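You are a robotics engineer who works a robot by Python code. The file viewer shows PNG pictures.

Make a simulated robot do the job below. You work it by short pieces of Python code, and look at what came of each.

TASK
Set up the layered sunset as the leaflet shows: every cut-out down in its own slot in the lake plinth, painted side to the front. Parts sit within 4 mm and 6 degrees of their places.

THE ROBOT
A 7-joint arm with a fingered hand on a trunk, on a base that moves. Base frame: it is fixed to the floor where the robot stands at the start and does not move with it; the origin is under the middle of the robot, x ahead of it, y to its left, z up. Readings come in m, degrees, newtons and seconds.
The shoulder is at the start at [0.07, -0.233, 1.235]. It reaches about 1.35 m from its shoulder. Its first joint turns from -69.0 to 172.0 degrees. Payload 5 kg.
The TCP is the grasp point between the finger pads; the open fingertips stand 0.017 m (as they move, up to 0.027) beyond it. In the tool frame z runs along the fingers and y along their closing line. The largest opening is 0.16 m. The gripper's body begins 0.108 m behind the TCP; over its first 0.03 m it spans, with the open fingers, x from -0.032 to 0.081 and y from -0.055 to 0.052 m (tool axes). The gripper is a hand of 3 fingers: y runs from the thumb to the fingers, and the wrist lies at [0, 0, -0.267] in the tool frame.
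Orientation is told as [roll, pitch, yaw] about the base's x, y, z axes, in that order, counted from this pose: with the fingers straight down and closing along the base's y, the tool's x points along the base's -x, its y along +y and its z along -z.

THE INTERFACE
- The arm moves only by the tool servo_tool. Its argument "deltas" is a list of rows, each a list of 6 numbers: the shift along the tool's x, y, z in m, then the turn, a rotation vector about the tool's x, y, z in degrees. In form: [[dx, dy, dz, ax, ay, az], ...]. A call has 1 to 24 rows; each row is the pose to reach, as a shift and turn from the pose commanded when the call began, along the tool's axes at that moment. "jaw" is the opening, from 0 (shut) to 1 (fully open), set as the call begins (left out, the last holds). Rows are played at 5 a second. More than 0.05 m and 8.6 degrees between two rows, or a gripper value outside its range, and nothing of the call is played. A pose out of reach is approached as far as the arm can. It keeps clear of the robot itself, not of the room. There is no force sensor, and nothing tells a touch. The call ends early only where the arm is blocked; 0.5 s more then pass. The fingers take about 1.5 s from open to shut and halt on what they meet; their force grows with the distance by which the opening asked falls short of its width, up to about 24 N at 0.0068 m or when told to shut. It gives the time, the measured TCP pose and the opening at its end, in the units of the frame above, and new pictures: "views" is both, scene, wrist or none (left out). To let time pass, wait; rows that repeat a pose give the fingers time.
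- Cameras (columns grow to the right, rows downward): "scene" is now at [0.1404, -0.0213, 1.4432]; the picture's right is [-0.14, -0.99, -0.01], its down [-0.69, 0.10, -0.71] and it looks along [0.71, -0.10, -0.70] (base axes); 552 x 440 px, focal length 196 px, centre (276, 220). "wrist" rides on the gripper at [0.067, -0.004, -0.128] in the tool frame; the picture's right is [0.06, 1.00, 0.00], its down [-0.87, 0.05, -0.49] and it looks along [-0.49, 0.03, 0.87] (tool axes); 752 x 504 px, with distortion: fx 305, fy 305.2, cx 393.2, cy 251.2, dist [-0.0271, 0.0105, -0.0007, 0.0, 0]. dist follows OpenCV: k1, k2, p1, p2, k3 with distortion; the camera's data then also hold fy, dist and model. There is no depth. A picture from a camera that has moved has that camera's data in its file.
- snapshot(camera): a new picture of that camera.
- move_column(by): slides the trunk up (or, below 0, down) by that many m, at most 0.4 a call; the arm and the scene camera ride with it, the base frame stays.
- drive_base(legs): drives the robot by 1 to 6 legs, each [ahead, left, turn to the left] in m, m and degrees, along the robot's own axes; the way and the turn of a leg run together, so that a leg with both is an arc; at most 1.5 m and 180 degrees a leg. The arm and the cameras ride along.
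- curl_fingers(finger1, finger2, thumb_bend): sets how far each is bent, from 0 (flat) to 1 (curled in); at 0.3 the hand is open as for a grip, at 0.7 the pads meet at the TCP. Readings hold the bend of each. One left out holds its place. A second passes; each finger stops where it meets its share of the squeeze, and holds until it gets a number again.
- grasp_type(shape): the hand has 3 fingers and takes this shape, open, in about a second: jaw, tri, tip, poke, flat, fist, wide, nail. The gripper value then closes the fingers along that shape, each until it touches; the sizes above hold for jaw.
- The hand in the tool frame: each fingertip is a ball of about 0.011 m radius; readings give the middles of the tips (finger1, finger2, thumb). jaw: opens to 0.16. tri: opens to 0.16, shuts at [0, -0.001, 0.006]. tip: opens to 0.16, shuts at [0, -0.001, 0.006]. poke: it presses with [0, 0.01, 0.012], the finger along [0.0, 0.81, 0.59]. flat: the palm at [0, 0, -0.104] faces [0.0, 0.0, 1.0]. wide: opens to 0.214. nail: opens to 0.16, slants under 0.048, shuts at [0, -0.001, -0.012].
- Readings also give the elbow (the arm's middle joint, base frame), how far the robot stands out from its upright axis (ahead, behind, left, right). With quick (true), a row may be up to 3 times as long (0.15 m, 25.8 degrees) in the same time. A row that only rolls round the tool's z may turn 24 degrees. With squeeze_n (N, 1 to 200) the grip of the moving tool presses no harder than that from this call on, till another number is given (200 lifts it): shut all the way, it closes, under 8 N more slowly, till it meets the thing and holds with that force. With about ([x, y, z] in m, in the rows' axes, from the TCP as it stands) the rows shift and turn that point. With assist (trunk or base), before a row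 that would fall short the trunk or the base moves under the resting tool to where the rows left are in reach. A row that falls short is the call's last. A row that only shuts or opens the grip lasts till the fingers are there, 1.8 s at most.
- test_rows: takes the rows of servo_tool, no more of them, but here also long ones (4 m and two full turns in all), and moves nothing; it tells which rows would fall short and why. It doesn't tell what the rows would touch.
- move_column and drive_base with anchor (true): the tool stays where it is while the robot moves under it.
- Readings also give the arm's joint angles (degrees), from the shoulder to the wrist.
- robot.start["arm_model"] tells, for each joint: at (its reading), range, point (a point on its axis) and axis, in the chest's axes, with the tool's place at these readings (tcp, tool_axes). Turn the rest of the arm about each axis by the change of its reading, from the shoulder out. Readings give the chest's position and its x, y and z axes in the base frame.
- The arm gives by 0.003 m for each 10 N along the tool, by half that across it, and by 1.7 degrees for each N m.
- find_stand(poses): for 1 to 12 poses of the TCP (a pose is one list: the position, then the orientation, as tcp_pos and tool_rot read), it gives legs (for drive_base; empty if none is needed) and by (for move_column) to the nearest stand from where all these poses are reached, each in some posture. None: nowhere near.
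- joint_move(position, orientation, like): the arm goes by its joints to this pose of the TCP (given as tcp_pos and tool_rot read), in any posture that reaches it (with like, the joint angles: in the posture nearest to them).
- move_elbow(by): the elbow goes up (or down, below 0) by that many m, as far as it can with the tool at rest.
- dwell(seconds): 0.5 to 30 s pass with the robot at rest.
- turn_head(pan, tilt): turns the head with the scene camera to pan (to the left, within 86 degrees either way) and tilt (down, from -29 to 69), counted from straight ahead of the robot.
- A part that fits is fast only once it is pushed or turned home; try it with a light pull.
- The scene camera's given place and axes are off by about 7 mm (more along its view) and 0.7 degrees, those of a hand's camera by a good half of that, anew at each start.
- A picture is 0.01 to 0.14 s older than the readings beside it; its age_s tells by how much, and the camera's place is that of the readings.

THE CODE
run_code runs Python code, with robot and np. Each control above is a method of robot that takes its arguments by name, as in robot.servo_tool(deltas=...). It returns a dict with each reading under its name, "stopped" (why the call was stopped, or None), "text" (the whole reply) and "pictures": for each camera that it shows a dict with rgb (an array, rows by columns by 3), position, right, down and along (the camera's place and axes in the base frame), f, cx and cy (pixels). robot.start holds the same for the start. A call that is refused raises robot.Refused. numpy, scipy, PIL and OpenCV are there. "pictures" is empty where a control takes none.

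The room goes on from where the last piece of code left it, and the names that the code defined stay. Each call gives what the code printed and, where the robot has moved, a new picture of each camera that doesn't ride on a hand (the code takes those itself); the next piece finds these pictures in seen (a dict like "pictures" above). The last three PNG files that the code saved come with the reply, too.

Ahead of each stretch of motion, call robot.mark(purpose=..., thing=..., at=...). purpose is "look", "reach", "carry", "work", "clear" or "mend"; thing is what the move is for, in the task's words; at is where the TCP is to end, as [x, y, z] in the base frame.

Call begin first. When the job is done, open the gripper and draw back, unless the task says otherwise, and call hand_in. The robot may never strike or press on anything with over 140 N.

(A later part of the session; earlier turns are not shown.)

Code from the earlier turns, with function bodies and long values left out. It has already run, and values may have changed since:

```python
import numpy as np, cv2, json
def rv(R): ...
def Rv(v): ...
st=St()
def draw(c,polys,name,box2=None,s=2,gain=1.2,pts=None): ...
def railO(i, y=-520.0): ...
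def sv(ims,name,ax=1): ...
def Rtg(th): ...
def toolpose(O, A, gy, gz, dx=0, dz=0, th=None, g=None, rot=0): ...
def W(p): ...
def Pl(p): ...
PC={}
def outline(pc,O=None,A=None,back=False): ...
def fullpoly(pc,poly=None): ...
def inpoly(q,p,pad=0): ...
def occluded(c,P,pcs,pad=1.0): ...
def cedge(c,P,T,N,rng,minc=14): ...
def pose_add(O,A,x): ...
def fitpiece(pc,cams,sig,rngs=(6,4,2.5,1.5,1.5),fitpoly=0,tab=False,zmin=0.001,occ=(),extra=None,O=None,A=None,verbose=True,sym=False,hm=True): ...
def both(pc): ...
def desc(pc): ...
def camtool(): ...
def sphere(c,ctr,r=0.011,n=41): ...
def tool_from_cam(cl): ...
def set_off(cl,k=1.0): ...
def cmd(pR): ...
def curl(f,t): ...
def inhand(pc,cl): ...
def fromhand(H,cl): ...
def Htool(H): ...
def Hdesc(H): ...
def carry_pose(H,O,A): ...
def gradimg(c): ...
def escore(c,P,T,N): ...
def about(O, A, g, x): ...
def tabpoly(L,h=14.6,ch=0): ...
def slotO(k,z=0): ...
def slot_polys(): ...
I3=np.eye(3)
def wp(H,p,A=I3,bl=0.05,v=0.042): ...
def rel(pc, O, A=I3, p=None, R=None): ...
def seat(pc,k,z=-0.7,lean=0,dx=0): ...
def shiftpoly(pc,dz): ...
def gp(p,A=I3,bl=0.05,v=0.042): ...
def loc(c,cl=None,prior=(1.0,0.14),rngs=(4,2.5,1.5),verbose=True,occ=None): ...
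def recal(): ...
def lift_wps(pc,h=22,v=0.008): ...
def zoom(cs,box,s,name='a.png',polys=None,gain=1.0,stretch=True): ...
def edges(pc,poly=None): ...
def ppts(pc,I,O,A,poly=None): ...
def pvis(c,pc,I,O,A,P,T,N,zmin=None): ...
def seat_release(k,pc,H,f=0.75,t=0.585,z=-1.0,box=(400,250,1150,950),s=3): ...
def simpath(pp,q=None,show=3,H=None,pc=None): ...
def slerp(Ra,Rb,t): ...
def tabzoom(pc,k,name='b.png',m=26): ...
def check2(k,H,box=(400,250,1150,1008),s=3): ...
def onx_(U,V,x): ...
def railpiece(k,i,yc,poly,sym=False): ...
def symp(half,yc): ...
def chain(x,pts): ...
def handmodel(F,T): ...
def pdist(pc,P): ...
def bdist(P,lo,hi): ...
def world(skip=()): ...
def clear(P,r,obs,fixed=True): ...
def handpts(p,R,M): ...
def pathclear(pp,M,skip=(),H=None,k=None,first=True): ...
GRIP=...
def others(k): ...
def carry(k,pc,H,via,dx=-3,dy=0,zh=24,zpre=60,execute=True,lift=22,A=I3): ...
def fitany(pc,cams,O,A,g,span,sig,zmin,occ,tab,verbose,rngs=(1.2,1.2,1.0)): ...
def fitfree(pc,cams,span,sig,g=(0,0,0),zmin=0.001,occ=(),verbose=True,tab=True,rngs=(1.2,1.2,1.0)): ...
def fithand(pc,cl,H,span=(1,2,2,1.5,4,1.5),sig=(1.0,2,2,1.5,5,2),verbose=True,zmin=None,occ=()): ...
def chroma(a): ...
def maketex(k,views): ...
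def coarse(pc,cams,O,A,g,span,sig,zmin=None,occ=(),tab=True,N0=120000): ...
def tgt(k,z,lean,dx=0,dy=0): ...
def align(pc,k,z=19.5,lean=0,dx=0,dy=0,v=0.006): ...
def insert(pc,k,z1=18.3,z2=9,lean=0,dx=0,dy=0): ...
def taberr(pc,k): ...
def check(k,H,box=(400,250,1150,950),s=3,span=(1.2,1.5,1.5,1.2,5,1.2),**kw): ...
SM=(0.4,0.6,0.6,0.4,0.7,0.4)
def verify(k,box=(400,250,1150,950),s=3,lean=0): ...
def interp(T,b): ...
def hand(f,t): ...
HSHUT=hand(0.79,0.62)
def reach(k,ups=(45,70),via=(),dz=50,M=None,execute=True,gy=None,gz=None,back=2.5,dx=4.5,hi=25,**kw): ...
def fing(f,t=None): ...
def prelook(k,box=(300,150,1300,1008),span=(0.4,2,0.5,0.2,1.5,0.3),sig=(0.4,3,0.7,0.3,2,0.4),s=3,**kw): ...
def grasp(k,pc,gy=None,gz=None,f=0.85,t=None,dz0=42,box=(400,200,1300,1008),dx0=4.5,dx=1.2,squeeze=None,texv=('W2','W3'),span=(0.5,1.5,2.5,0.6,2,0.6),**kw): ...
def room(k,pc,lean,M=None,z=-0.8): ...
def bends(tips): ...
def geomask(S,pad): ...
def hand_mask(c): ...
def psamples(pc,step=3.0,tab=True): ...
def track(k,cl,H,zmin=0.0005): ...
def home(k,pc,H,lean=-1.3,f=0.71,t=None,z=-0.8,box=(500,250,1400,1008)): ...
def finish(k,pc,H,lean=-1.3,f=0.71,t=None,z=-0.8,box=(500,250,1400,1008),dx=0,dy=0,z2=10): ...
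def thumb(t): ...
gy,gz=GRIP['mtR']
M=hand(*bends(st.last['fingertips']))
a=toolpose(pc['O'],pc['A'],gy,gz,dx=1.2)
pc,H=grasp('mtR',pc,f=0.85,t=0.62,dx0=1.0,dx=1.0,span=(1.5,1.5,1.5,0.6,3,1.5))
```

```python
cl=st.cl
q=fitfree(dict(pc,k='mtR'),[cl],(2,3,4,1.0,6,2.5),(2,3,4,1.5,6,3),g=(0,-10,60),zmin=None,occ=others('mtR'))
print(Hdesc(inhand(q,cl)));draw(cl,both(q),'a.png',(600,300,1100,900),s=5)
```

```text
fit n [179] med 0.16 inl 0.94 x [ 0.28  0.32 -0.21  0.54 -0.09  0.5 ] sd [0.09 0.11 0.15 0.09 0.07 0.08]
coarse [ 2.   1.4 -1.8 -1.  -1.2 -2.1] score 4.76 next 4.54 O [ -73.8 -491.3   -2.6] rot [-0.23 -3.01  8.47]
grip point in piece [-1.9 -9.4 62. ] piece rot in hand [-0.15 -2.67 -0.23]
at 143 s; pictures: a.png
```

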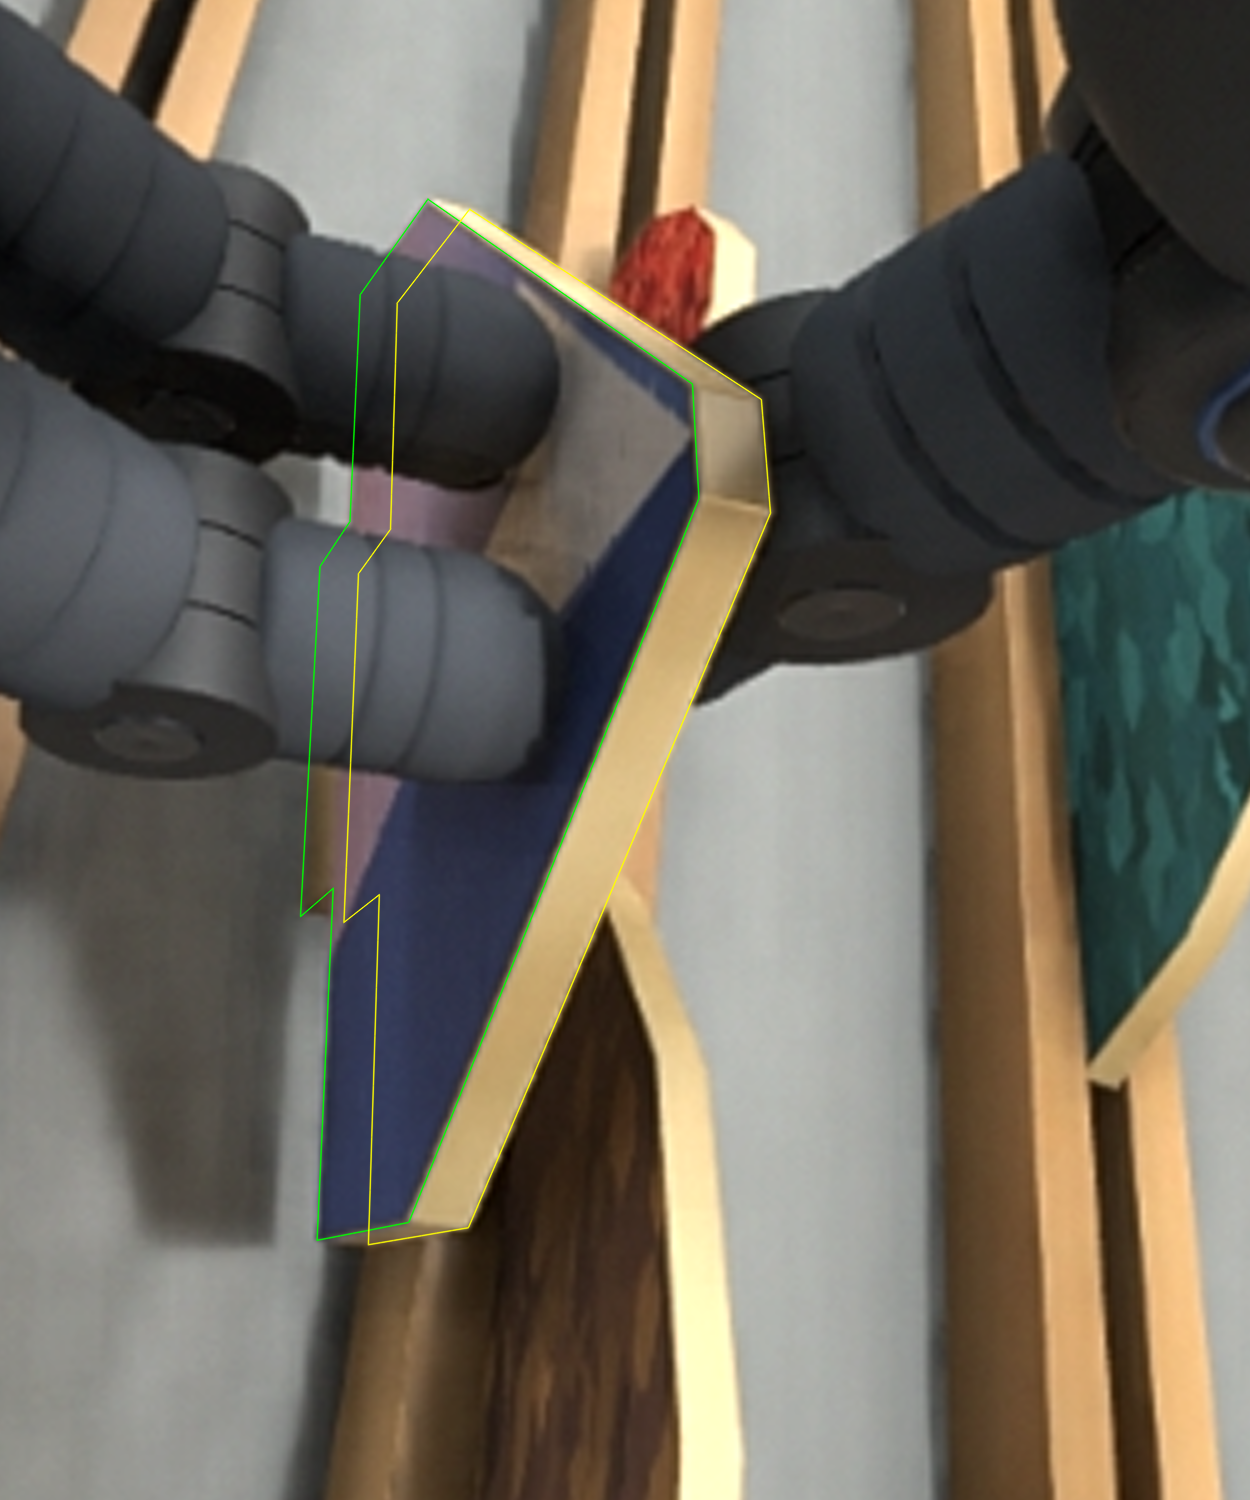

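```python
pc=q;H=inhand(q,cl)
pp=carry('mtR',pc,H,via=[(-78,-480,62,0.15),(0,-250,72,0.8)],lift=22,execute=False)
print(room('mtR',pc,-1.5))
```

```text
hand  14:11skyR 15:5skyR 16:3skyR
piece 0:0table 1:8table 2:13rail4 3:17rail4 4:23hillR 5:18bushR 6:15bushR 7:24bushR 14:9sun 15:6sun 16:4plinth
17
every row is in reach
fingertips at the last pose, as now bent (base frame): [[0.675, 0.074, 0.963], [0.672, 0.104, 0.964], [0.698, 0.091, 0.957]]
hand room at seat (np.float64(1.9169042657240496), 'skyR')
None
at 143 s; pictures: scene
```

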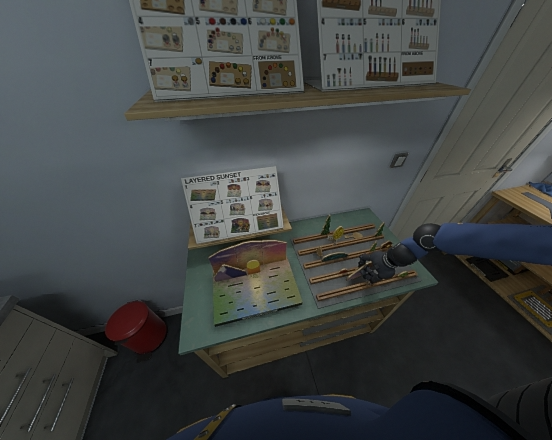

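```python
pp=carry('mtR',pc,H,via=[(-78,-480,66,0.15),(0,-250,72,0.8)],lift=22,dx=-3,dy=-1.5,A=Rv([0,-1.8,0]))
pc,H=check('mtR',H)
```

```text
hand  14:15skyR 15:9skyR 16:6skyR
piece 0:0table 1:8table 2:13rail4 3:17rail4 4:23hillR 5:21bushR 6:18bushR 7:25bushR 14:11sun 15:7sun 16:5plinth
17
t 147.1 p [0.6668 0.0857 0.9567] err mm [1.  0.1 2.1] deg [0.17 0.04 0.27] w 0.0133
loc n 121 0 med 0.09 x [-0.49 -0.9   1.13 -0.02 -0.03 -0.07]
fit n [128] med 0.13 inl 0.95 x [ 0.19  0.04 -0.32  0.18  0.13  0.27] sd [0.11 0.13 0.29 0.16 0.14 0.1 ]
coarse [-0.7 -0.4  1.2  0.7  8.2 -0.3] score 4.62 next 4.39 O [  48.6 -113.6   25.7] rot [0.8  6.91 0.16]
grip point in piece [-1.6 -9.3 61.1] piece rot in hand [ 0.52  6.02 -0.32]
tab corner errors [-13.4  -1.4  10.2] [-13.3  -1.4   9.5]
at 147 s; pictures: scene, a.png, b.png
```

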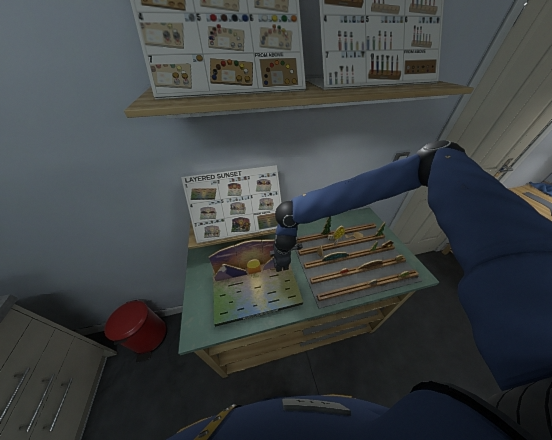

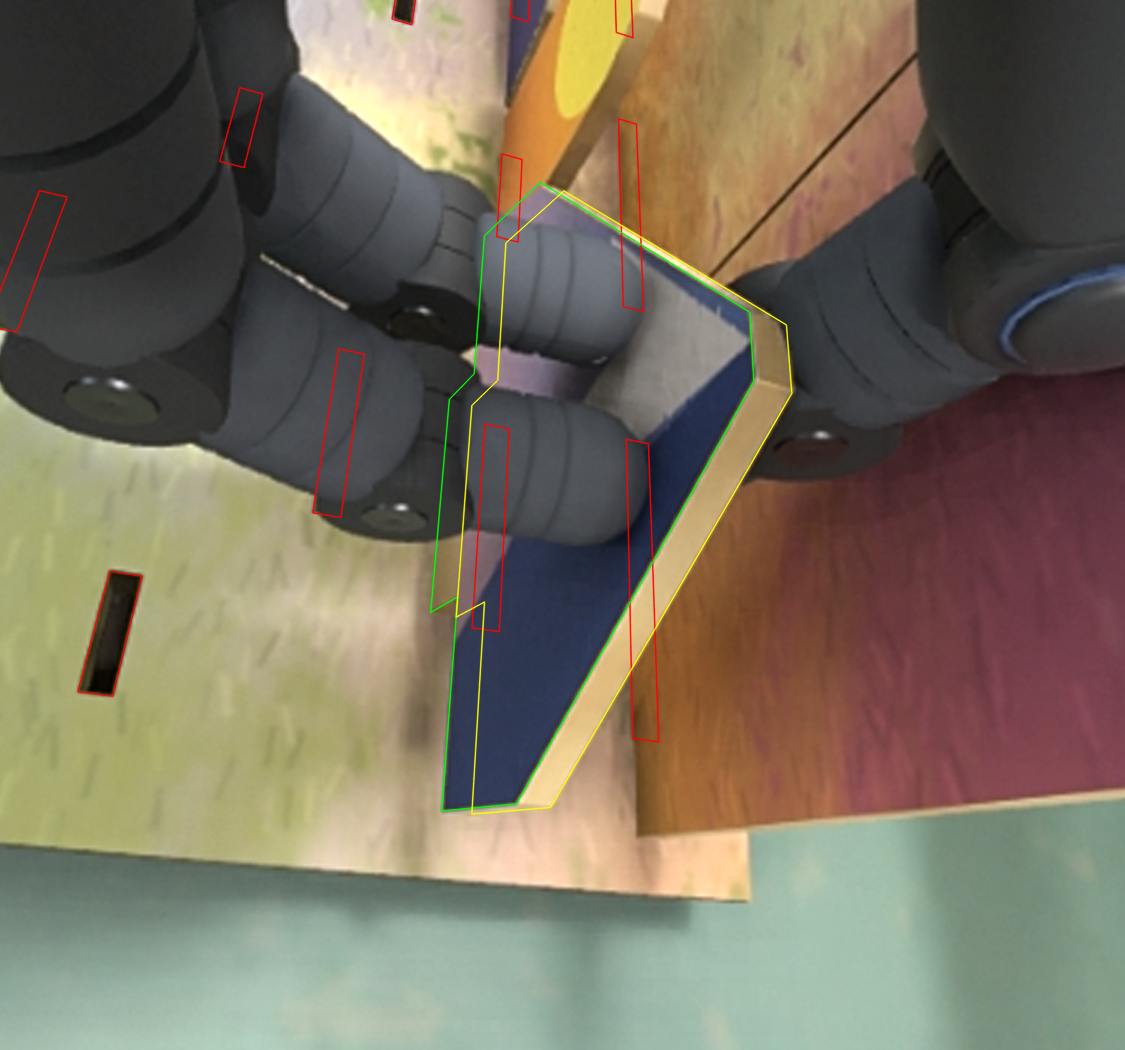

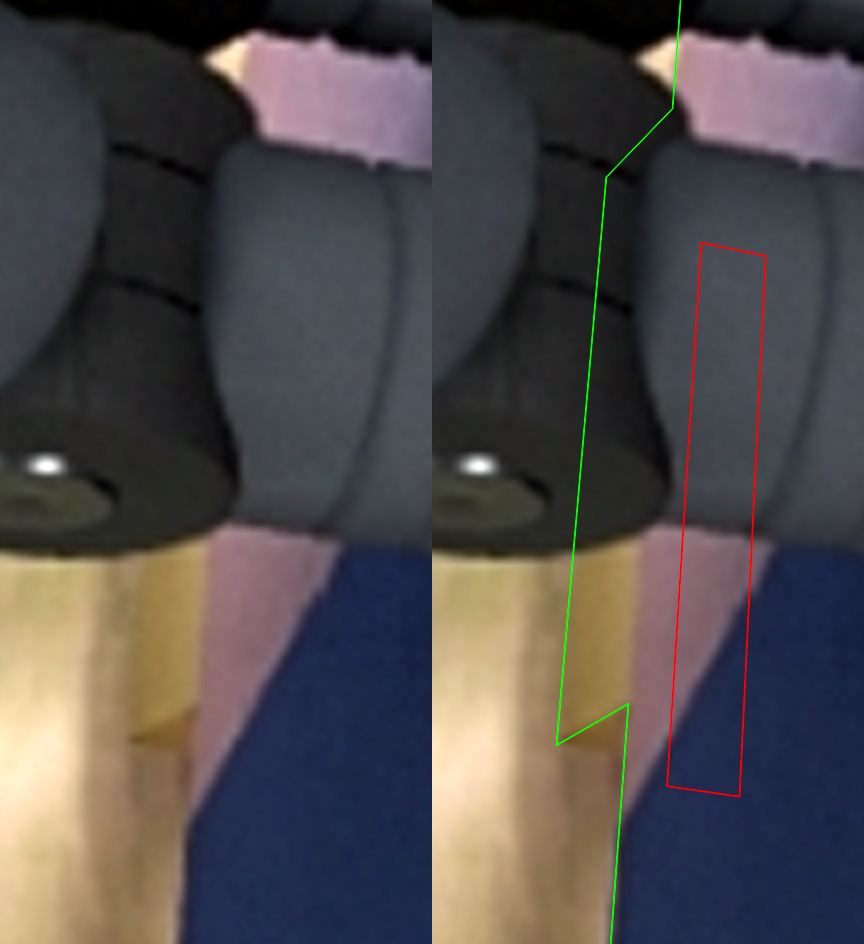

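```python
for lean in (0,-1,-2): room('mtR',pc,lean)
print(st.last['bend'],st.last['fingertips'])
```

```text
hand room at seat (np.float64(9.372990417667648), 'skyR')
hand room at seat (np.float64(11.536689944726898), 'skyR')
hand room at seat (np.float64(13.704185916763727), 'skyR')
[0.8, 0.8, 0.63] [[0.0152, -0.01, -0.0084], [-0.0149, -0.0107, -0.0092], [-0.0006, -0.0298, 0.0059]]
at 147 s; pictures: none, as the robot has not moved
```

```python
align(pc,'mtR',z=19.5,lean=-0.3)
pc,H=check('mtR',H,span=SM)
```

```text
t 148.8 p [0.6707 0.0897 0.9449] err mm [ 0.1  1.2 -1.8] deg [-0.01  0.04  0.06] w 0.0133
loc n 106 0 med 0.132 x [-1.46  0.98  0.43 -0.08 -0.01 -0.04]
fit n [130] med 0.14 inl 0.97 x [-0.43 -0.47  0.06 -0.04  0.21  0.43] sd [0.11 0.16 0.28 0.16 0.14 0.1 ]
coarse [-0.1  0.3  0.1  0.1 -0.4 -0.4] score 4.94 next 0.00 O [  59.2 -110.5   17.3] rot [-0.08 -0.54 -0.19]
grip point in piece [-1.4 -9.1 60.8] piece rot in hand [ 0.61  5.8  -0.32]
tab corner errors [-0.6  1.5  1.3] [-0.7  1.5  1.3]
at 149 s; pictures: scene, a.png, b.png
```

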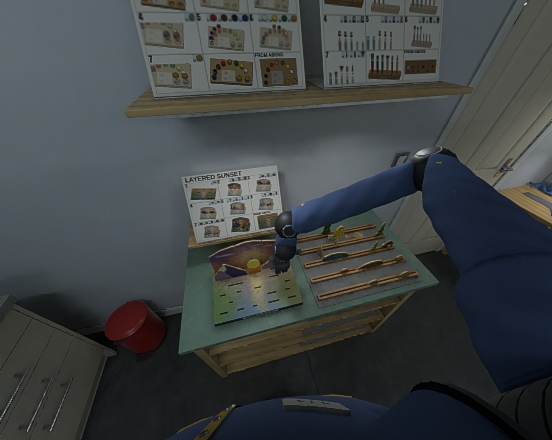

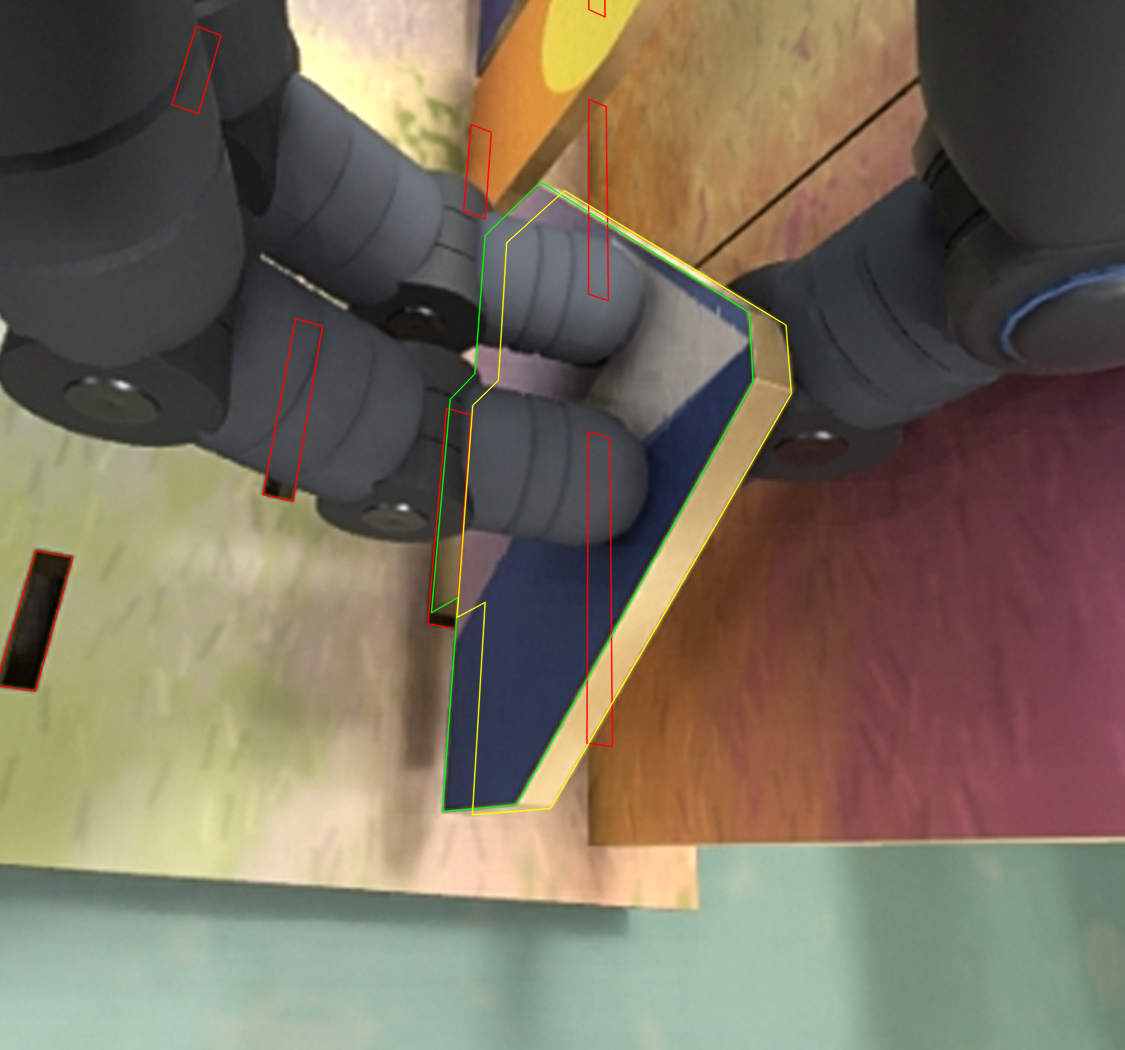

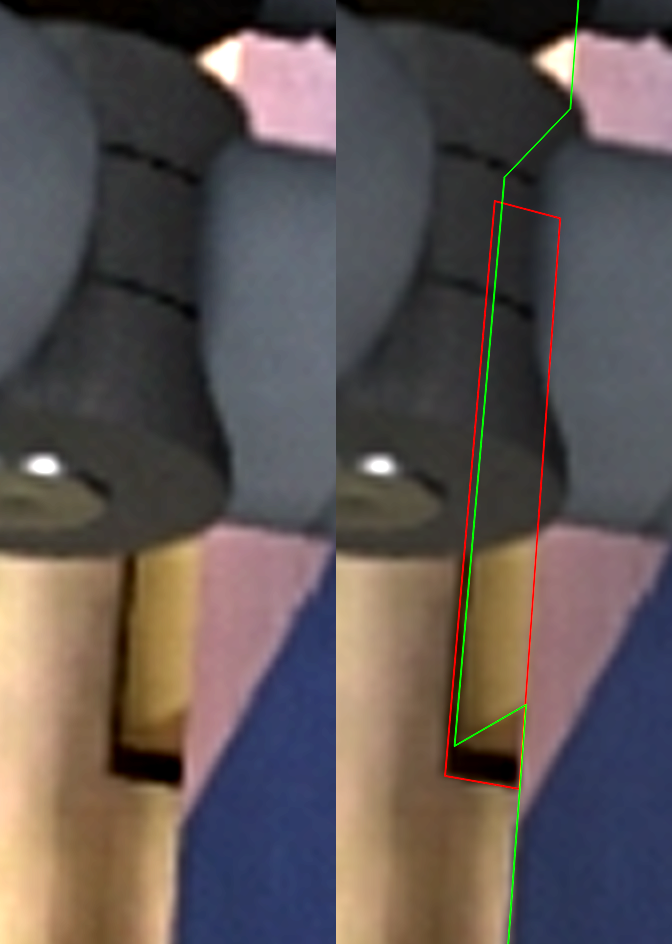

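```python
pc,H=finish('mtR',pc,H,lean=-0.3,f=0.745,t=0.585,dy=0.2)
```

```text
t 149.9 p [0.6724 0.0879 0.937 ] err mm [ 0.6  0.8 -2.4] deg [-0.05 -0.33 -0.13] w 0.0133
loc n 96 0 med 0.197 x [-0.48  0.26  1.26 -0.1  -0.12 -0.05]
fit n [109] med 0.16 inl 0.94 x [-0.03 -0.71  0.05 -0.11  0.07  0.1 ] sd [0.17 0.25 0.33 0.19 0.18 0.17]
coarse [-0.2  0.6 -0.1  0.   0.4  0.1] score 4.92 next 0.00 O [  59.5 -112.4    9.8] rot [-0.08 -0.12  0.11]
grip point in piece [-1.2 -9.  60.7] piece rot in hand [ 0.58  6.22 -0.06] rel slot [-0.5 -0.4  9.8] [-0.08 -0.12  0.11]
t 151.2 p [0.6718 0.0885 0.9282] err mm [ 0.   1.2 -0.6] deg [-0.05 -0.14  0.08] w 0.0134
bend [0.74, 0.74, 0.57] tips [[0.0151, 0.0019, 0.0011], [-0.0151, 0.003, 0.0004], [0.0, -0.0374, 0.0054]] w 0.0274 
loc n 98 0 med 0.177 x [-0.27 -0.16  0.54 -0.11 -0.03 -0.05]
fit n [77] med 0.1 inl 0.92 x [-0.06 -0.33  0.86  0.1  -0.16 -0.01] sd [0.25 0.29 0.44 0.28 0.29 0.11]
coarse [-0.2 -0.1  1.6  0.2 -0.6  0.1] score 5.29 next 0.00 O [  59.7 -112.4    2.3] rot [ 0.31 -0.8   0.16]
rel slot [-0.3 -0.4  2.3]
room (np.float64(5.836391858838873), 'skyR')
at 153 s; pictures: scene, a.png
```

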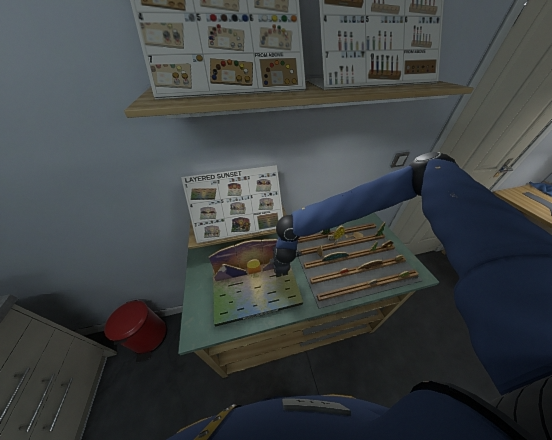

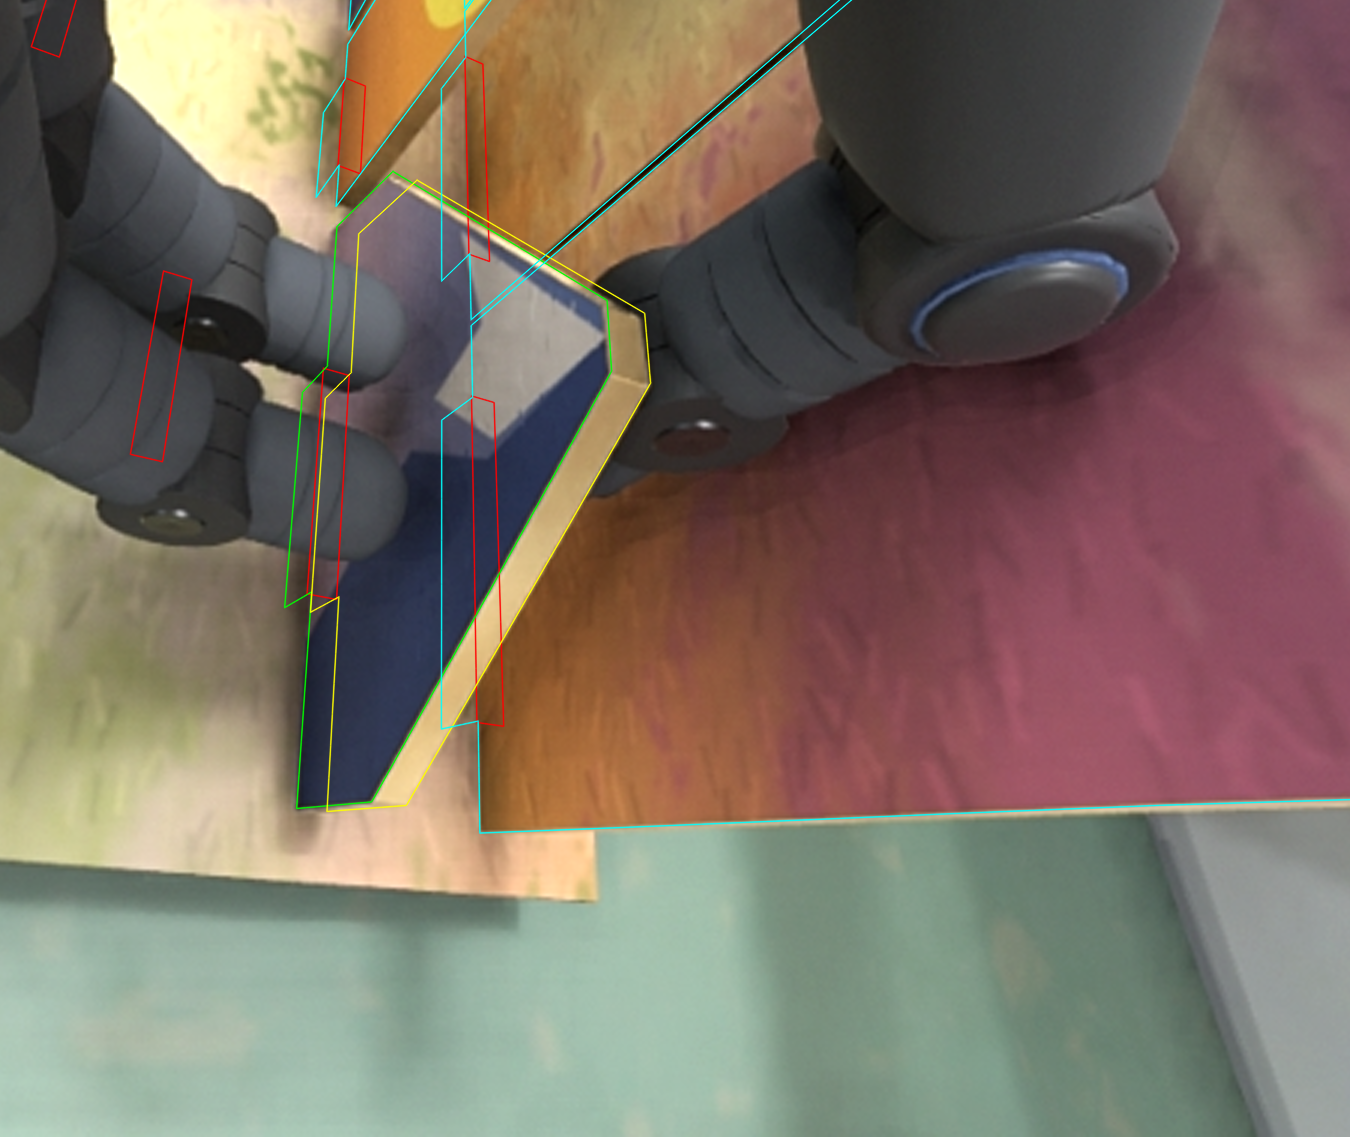

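```python
cl=st.cl
q0=dict(PC['mtR'],O=slotO('mtR'),A=I3)
zoom([cl,cl],(660,340,960,820),4,'b.png',polys=[[],both(q0)])
q=fitfree(dict(q0,k='mtR'),[cl],(0.4,0.5,0.3,0.3,1.5,0.4),(0.4,0.6,3,0.4,2,0.5),tab=False)
print(st.last['fingertips'])
```

```text
fit n [77] med 0.1 inl 0.92 x [ 0.03 -0.3   1.05  0.25 -0.3   0.04] sd [0.26 0.29 0.45 0.28 0.29 0.11]
coarse [-0.2  0.1  1.2  0.1 -0.5  0.2] score 5.32 next 0.00 O [  59.7 -112.4    2.3] rot [ 0.31 -0.79  0.16]
[[0.0151, 0.0019, 0.0011], [-0.0151, 0.003, 0.0004], [0.0, -0.0374, 0.0054]]
at 153 s; pictures: b.png
```

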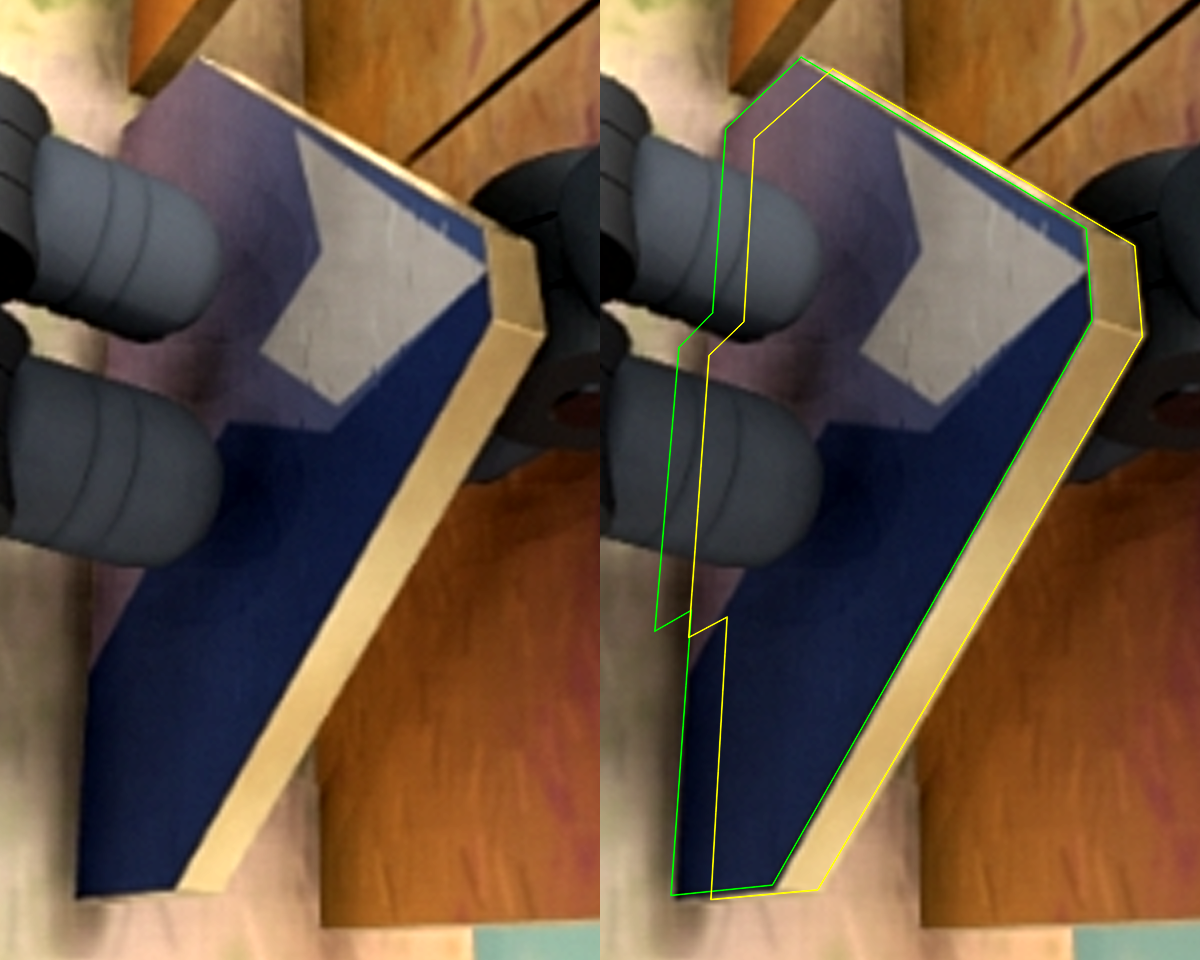

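```python
HOPEN=hand(*bends(st.last['fingertips']));print(bends(st.last['fingertips']))
for k in ('hillL','hillR'):
    pc_=PC[k];print(k,np.round(np.array(pc_['poly']),1).tolist(),pc_['O']*1000)
def scan(k,gys,gzs,M=None,ths=(18.5,),dx=0):
    pc_=PC[k];M=HOPEN if M is None else M
    for th in ths:
      for gy in gys:
        for gz in gzs:
            a=toolpose(pc_['O'],pc_['A'],gy,gz,dx=dx,th=th);b=toolpose(slotO(k),I3,gy,gz,th=th)
            f=lambda c:'%.1f %s'%c
            print(k,'th',th,'gy',gy,'gz',gz,'pick open',f(clear(*handpts(*a,M),world((k,)))),'| shut',f(clear(*handpts(*a,HSHUT),world((k,)))),'| seat shut',f(clear(*handpts(*b,HSHUT),world((k,)))),'| open',f(clear(*handpts(*b,M),world((k,)))))
scan('hillL',(10,-5),(32,36,40))
scan('hillR',(-10,0),(24,28,32))
```

```text
(np.float64(0.7388636363636364), np.float64(0.5717424242424243))
hillL [[80.3, 0.0], [80.0, 21.2], [70.6, 40.6], [39.1, 52.5], [0.6, 52.4], [-38.9, 40.6], [-64.0, 20.5], [-80.2, 0.0]] [  42.2779 -432.3011   -3.3875]
hillR [[69.6, 0.0], [55.3, 17.1], [32.9, 33.0], [-1.6, 42.5], [-35.0, 42.4], [-61.8, 33.2], [-71.1, 17.2], [-69.8, 0.0]] [ -41.9879 -573.9855   -3.3975]
hillL th 18.5 gy 10 gz 32 pick open 8.0 bushR | shut 11.6 bushR | seat shut 0.5 mtL | open -3.3 mtL
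hillL th 18.5 gy 10 gz 36 pick open 10.8 bushR | shut 15.0 bushR | seat shut 0.5 mtL | open -3.3 mtL
hillL th 18.5 gy 10 gz 40 pick open 14.0 bushR | shut 18.3 bushR | seat shut 0.5 mtL | open -2.6 mtL
hillL th 18.5 gy -5 gz 32 pick open 7.6 bushR | shut 11.4 bushR | seat shut 1.7 mtL | open -1.5 mtL
hillL th 18.5 gy -5 gz 36 pick open 10.5 bushR | shut 14.8 bushR | seat shut 2.6 mtL | open -1.0 mtL
hillL th 18.5 gy -5 gz 40 pick open 13.7 bushR | shut 18.1 bushR | seat shut 3.7 mtL | open -0.2 mtL
hillR th 18.5 gy -10 gz 24 pick open 0.8 rail4 | shut 5.1 rail4 | seat shut 1.9 mtR | open -1.4 mtR
hillR th 18.5 gy -10 gz 28 pick open 4.5 rail4 | shut 9.1 rail4 | seat shut 2.7 mtR | open -0.9 mtR
hillR th 18.5 gy -10 gz 32 pick open 8.3 rail4 | shut 13.1 rail4 | seat shut 3.8 mtR | open -0.2 mtR
hillR th 18.5 gy 0 gz 24 pick open 0.8 rail4 | shut 5.1 rail4 | seat shut 3.9 mtR | open -0.1 mtR
hillR th 18.5 gy 0 gz 28 pick open 4.5 rail4 | shut 9.1 rail4 | seat shut 4.9 mtR | open 0.7 mtR
hillR th 18.5 gy 0 gz 32 pick open 8.3 rail4 | shut 13.1 rail4 | seat shut 5.8 mtR | open 1.2 mtR
at 153 s; pictures: none, as the robot has not moved
```

```python
GRIP['hillL']=(-8,35);GRIP['hillR']=(-4,28)
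pp=reach('hillL',ups=(52,72),via=[(25,-260,150,0.6)],back=0.5,dx=0.5,dz=42,execute=False)
```

```text
hand  0:4mtR 1:5mtR 2:5mtR 3:6mtR 4:12skyR 5:24skyR 12:20hillL 13:9hillL
14 every row is in reach
fingertips at the last pose, as now bent (base frame): [[0.688, -0.245, 0.939], [0.684, -0.216, 0.939], [0.723, -0.227, 0.948]]
at 153 s; pictures: scene
```

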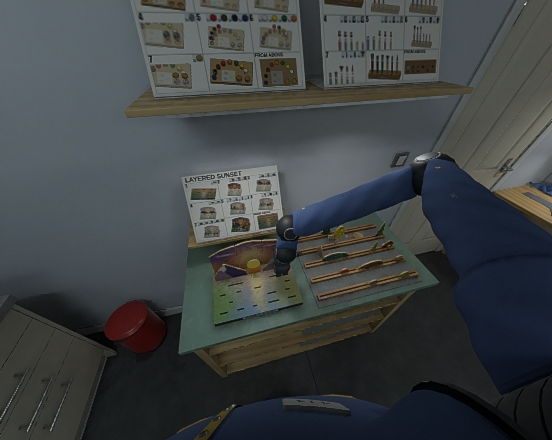

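```python
pp=reach('hillL',ups=(52,72),via=[(25,-260,150,0.6)],back=0.5,dx=0.5,dz=42)
pc=prelook('hillL')
```

```text
hand  0:4mtR 1:5mtR 2:5mtR 3:6mtR 4:12skyR 5:24skyR 12:20hillL 13:9hillL
14 
t 156.0 p [ 0.6864 -0.2318  0.9432] err mm [-1.8 -0.6  1. ] deg [ 0.25 -0.18  0.1 ] w 0.0265
loc n 19 201 med 0.129 x [-1.03 -0.4   0.71  0.   -0.02  0.01]
fit n [102] med 0.1 inl 0.96 x [0.03 0.39 0.15 0.   0.   0.02] sd [0.28 0.48 0.47 0.27 0.24 0.08]
coarse [ 0.  -0.6 -0.1 -0.  -0.4 -0. ] score 4.80 next 0.00 O [  42.3 -432.1   -3.3] rot [-0.03 -0.37  0.25]
at 156 s; pictures: scene, a.png
```

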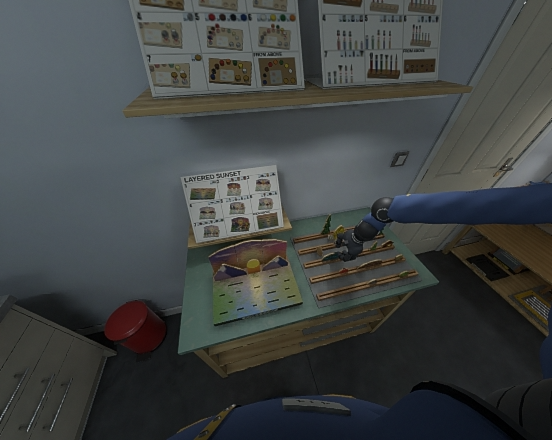

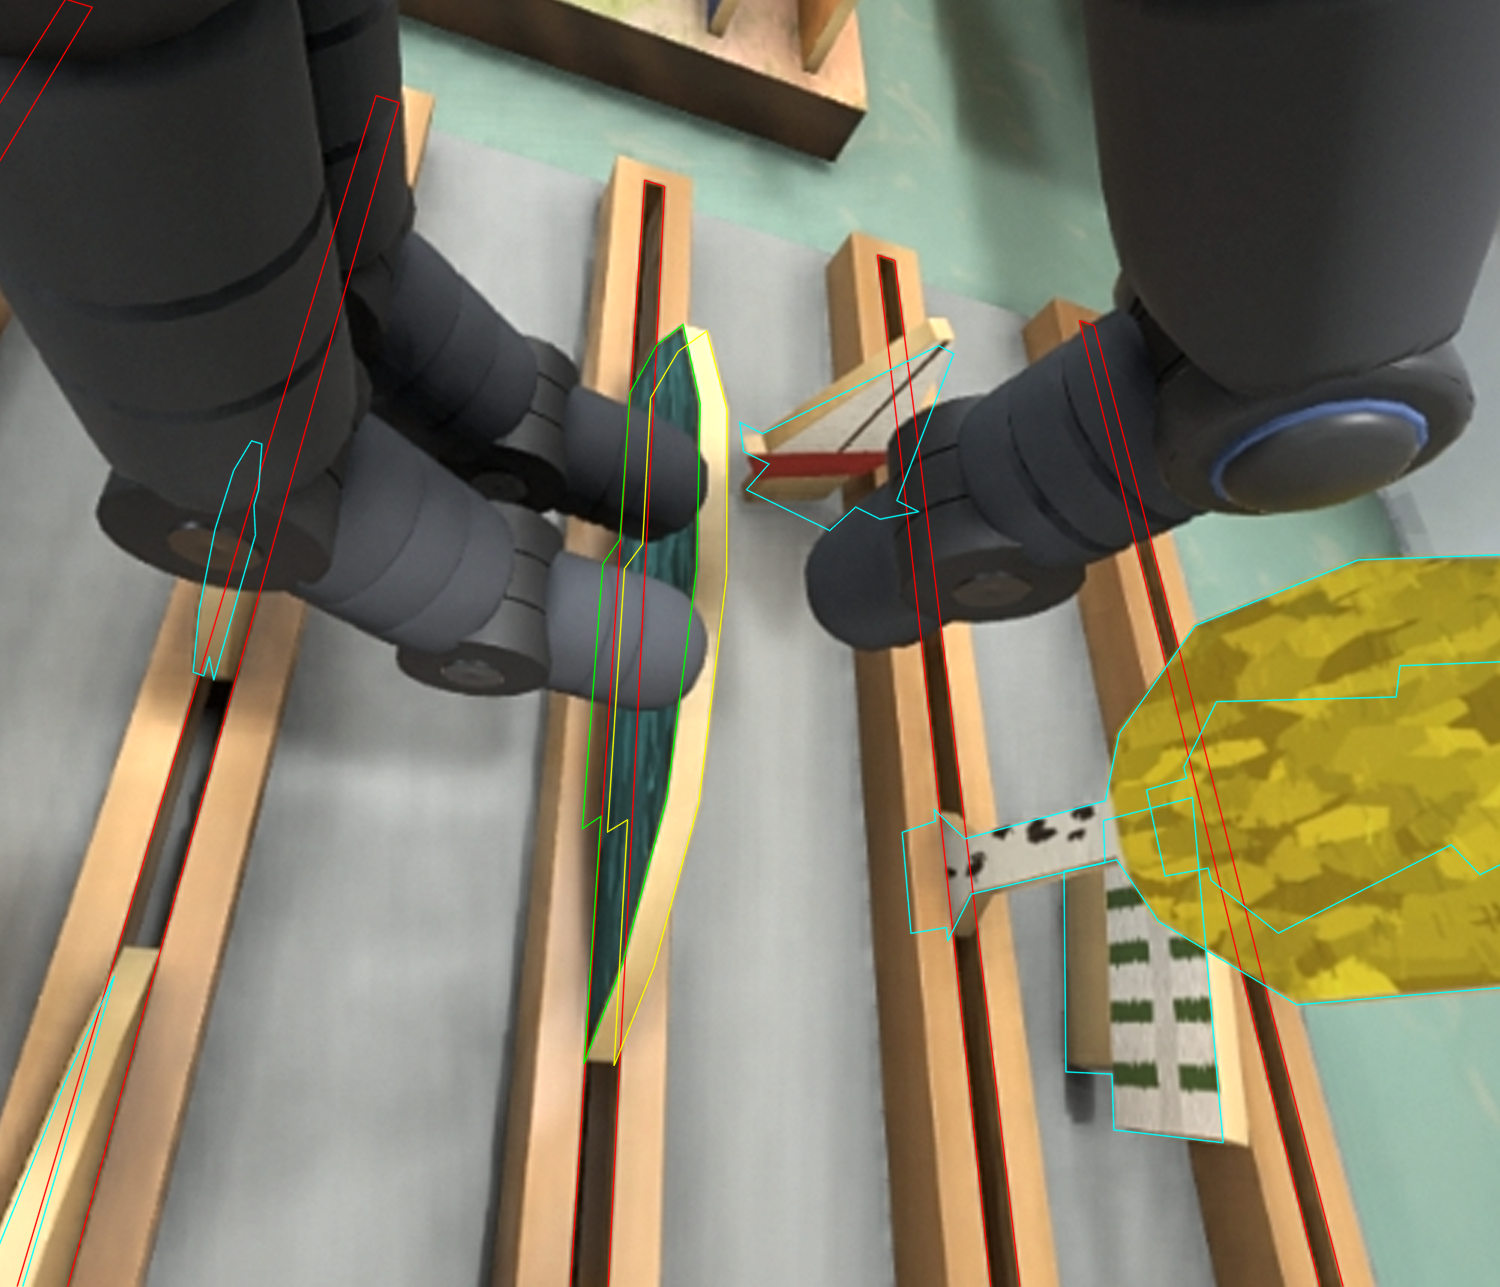

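```python
PC['hillL'].update(O=pc['O'])
pc,H=grasp('hillL',pc,f=0.85,t=0.62,dz0=32,dx0=0.0,dx=0.8,span=(1,1.5,2,0.6,3,0.6))
```

```text
offset mm [ 0.2 -0.  -0.8] deg [-0.17  0.01 -0.11]
t 157.4 p [ 0.6876 -0.2299  0.8989] err mm [-1.1  1.1 -0.5] deg [0.41 0.09 0.25] w 0.0265
bend [0.79, 0.8, 0.62] tips [[0.0145, -0.0088, -0.0086], [-0.0152, -0.0092, -0.0095], [0.0001, -0.0292, 0.0059]] w 0.0143 
loc n 0 156 med 0.108 x [-0.18  0.2   0.7  -0.06  0.09 -0.03]
fit n [112] med 0.12 inl 0.97 x [ 0.18  0.52 -0.67  0.13  0.81  0.13] sd [0.42 0.56 0.46 0.35 0.21 0.15]
coarse [ 0.2 -0.5 -0.3 -0.3  2.  -0.1] score 5.12 next 0.00 O [  42.7 -432.1   -3.1] rot [-0.17  2.33  0.26]
grip point in piece [-1.6 -7.2 33.4] piece rot in hand [-0.35  2.33 -0.14]
at 159 s; pictures: scene, a.png
```

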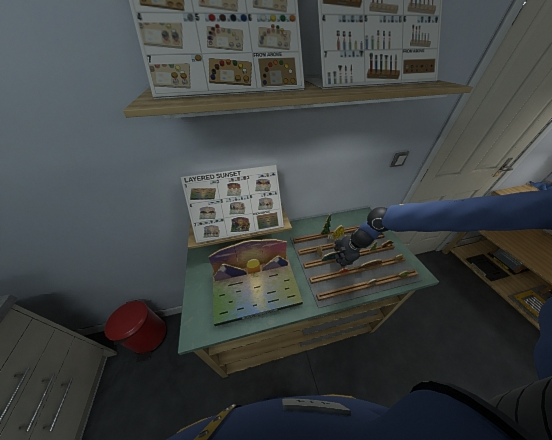

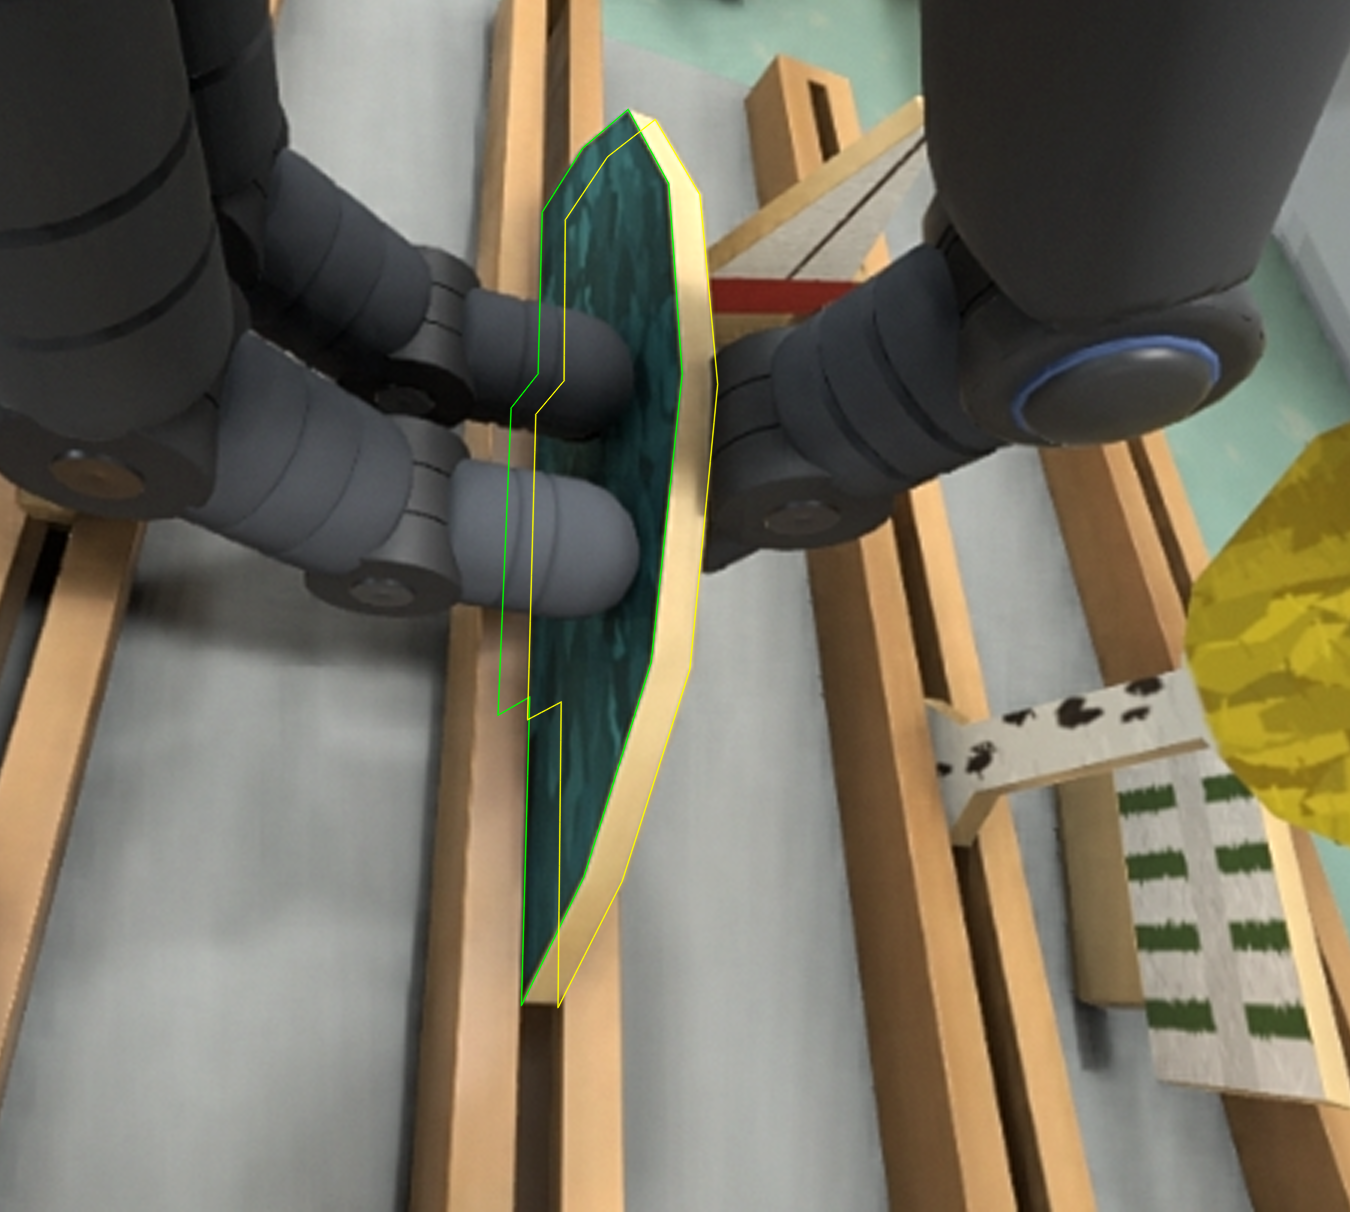

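```python
pp=carry('hillL',pc,H,via=[(35,-415,58,0.2),(-12,-200,62,0.8),(-12,30,58,1)],lift=23,dx=-4,dy=0,zpre=48,A=Rv([0,-1.5,0]),execute=False)
```

```text
hand  0:15bushR 1:22bushR 17:23mtL 18:17mtL
piece 0:-3rail3 1:-3rail3 2:-3rail3 3:6rail3 4:22rail3 17:16plinth 18:5plinth
19
every row is in reach
fingertips at the last pose, as now bent (base frame): [[0.613, 0.271, 0.934], [0.609, 0.3, 0.935], [0.636, 0.288, 0.929]]
at 159 s; pictures: scene
```

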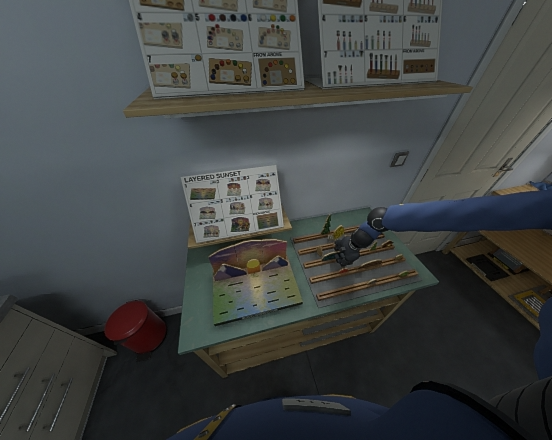

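```python
pp=carry('hillL',pc,H,via=[(35,-415,58,0.2),(-12,-200,62,0.8),(-12,30,58,1)],lift=23,dx=-2,dy=0,zpre=48,A=Rv([0,-1.5,0]))
pc,H=check('hillL',H,span=(1.2,1.5,1.5,1.2,7,1.2))
for lean in (0,-1,-2): room('hillL',pc,lean)
```

```text
hand  0:15bushR 1:22bushR 17:21mtL 18:15mtL
piece 0:-3rail3 1:-3rail3 2:-3rail3 3:6rail3 4:22rail3 17:16plinth 18:5plinth
19
t 162.8 p [0.6091 0.2833 0.9234] err mm [ 0.9 -1.2 -1.2] deg [-0.12 -0.09 -0.06] w 0.0135
loc n 43 0 med 0.214 x [-0.59 -0.11  0.8   0.05 -0.06 -0.02]
fit n [181] med 0.13 inl 0.94 x [ 0.53  0.2  -0.43 -0.02  0.31 -0.02] sd [0.15 0.16 0.26 0.27 0.11 0.13]
coarse [-0.3 -0.3  1.5 -0.3  3.9  0.1] score 4.92 next 0.00 O [17.4 85.5 23.6] rot [-0.31  2.65  0.14]
grip point in piece [-1.5 -6.9 31.9] piece rot in hand [-0.5   6.51  0.1 ]
tab corner errors [-3.4 -2.6  7.5] [-3.2 -2.5  7.8]
hand room at seat (np.float64(10.305390968038163), 'mtL')
hand room at seat (np.float64(11.875450591092028), 'mtL')
hand room at seat (np.float64(13.446472523388797), 'mtL')
at 163 s; pictures: scene, a.png, b.png
```

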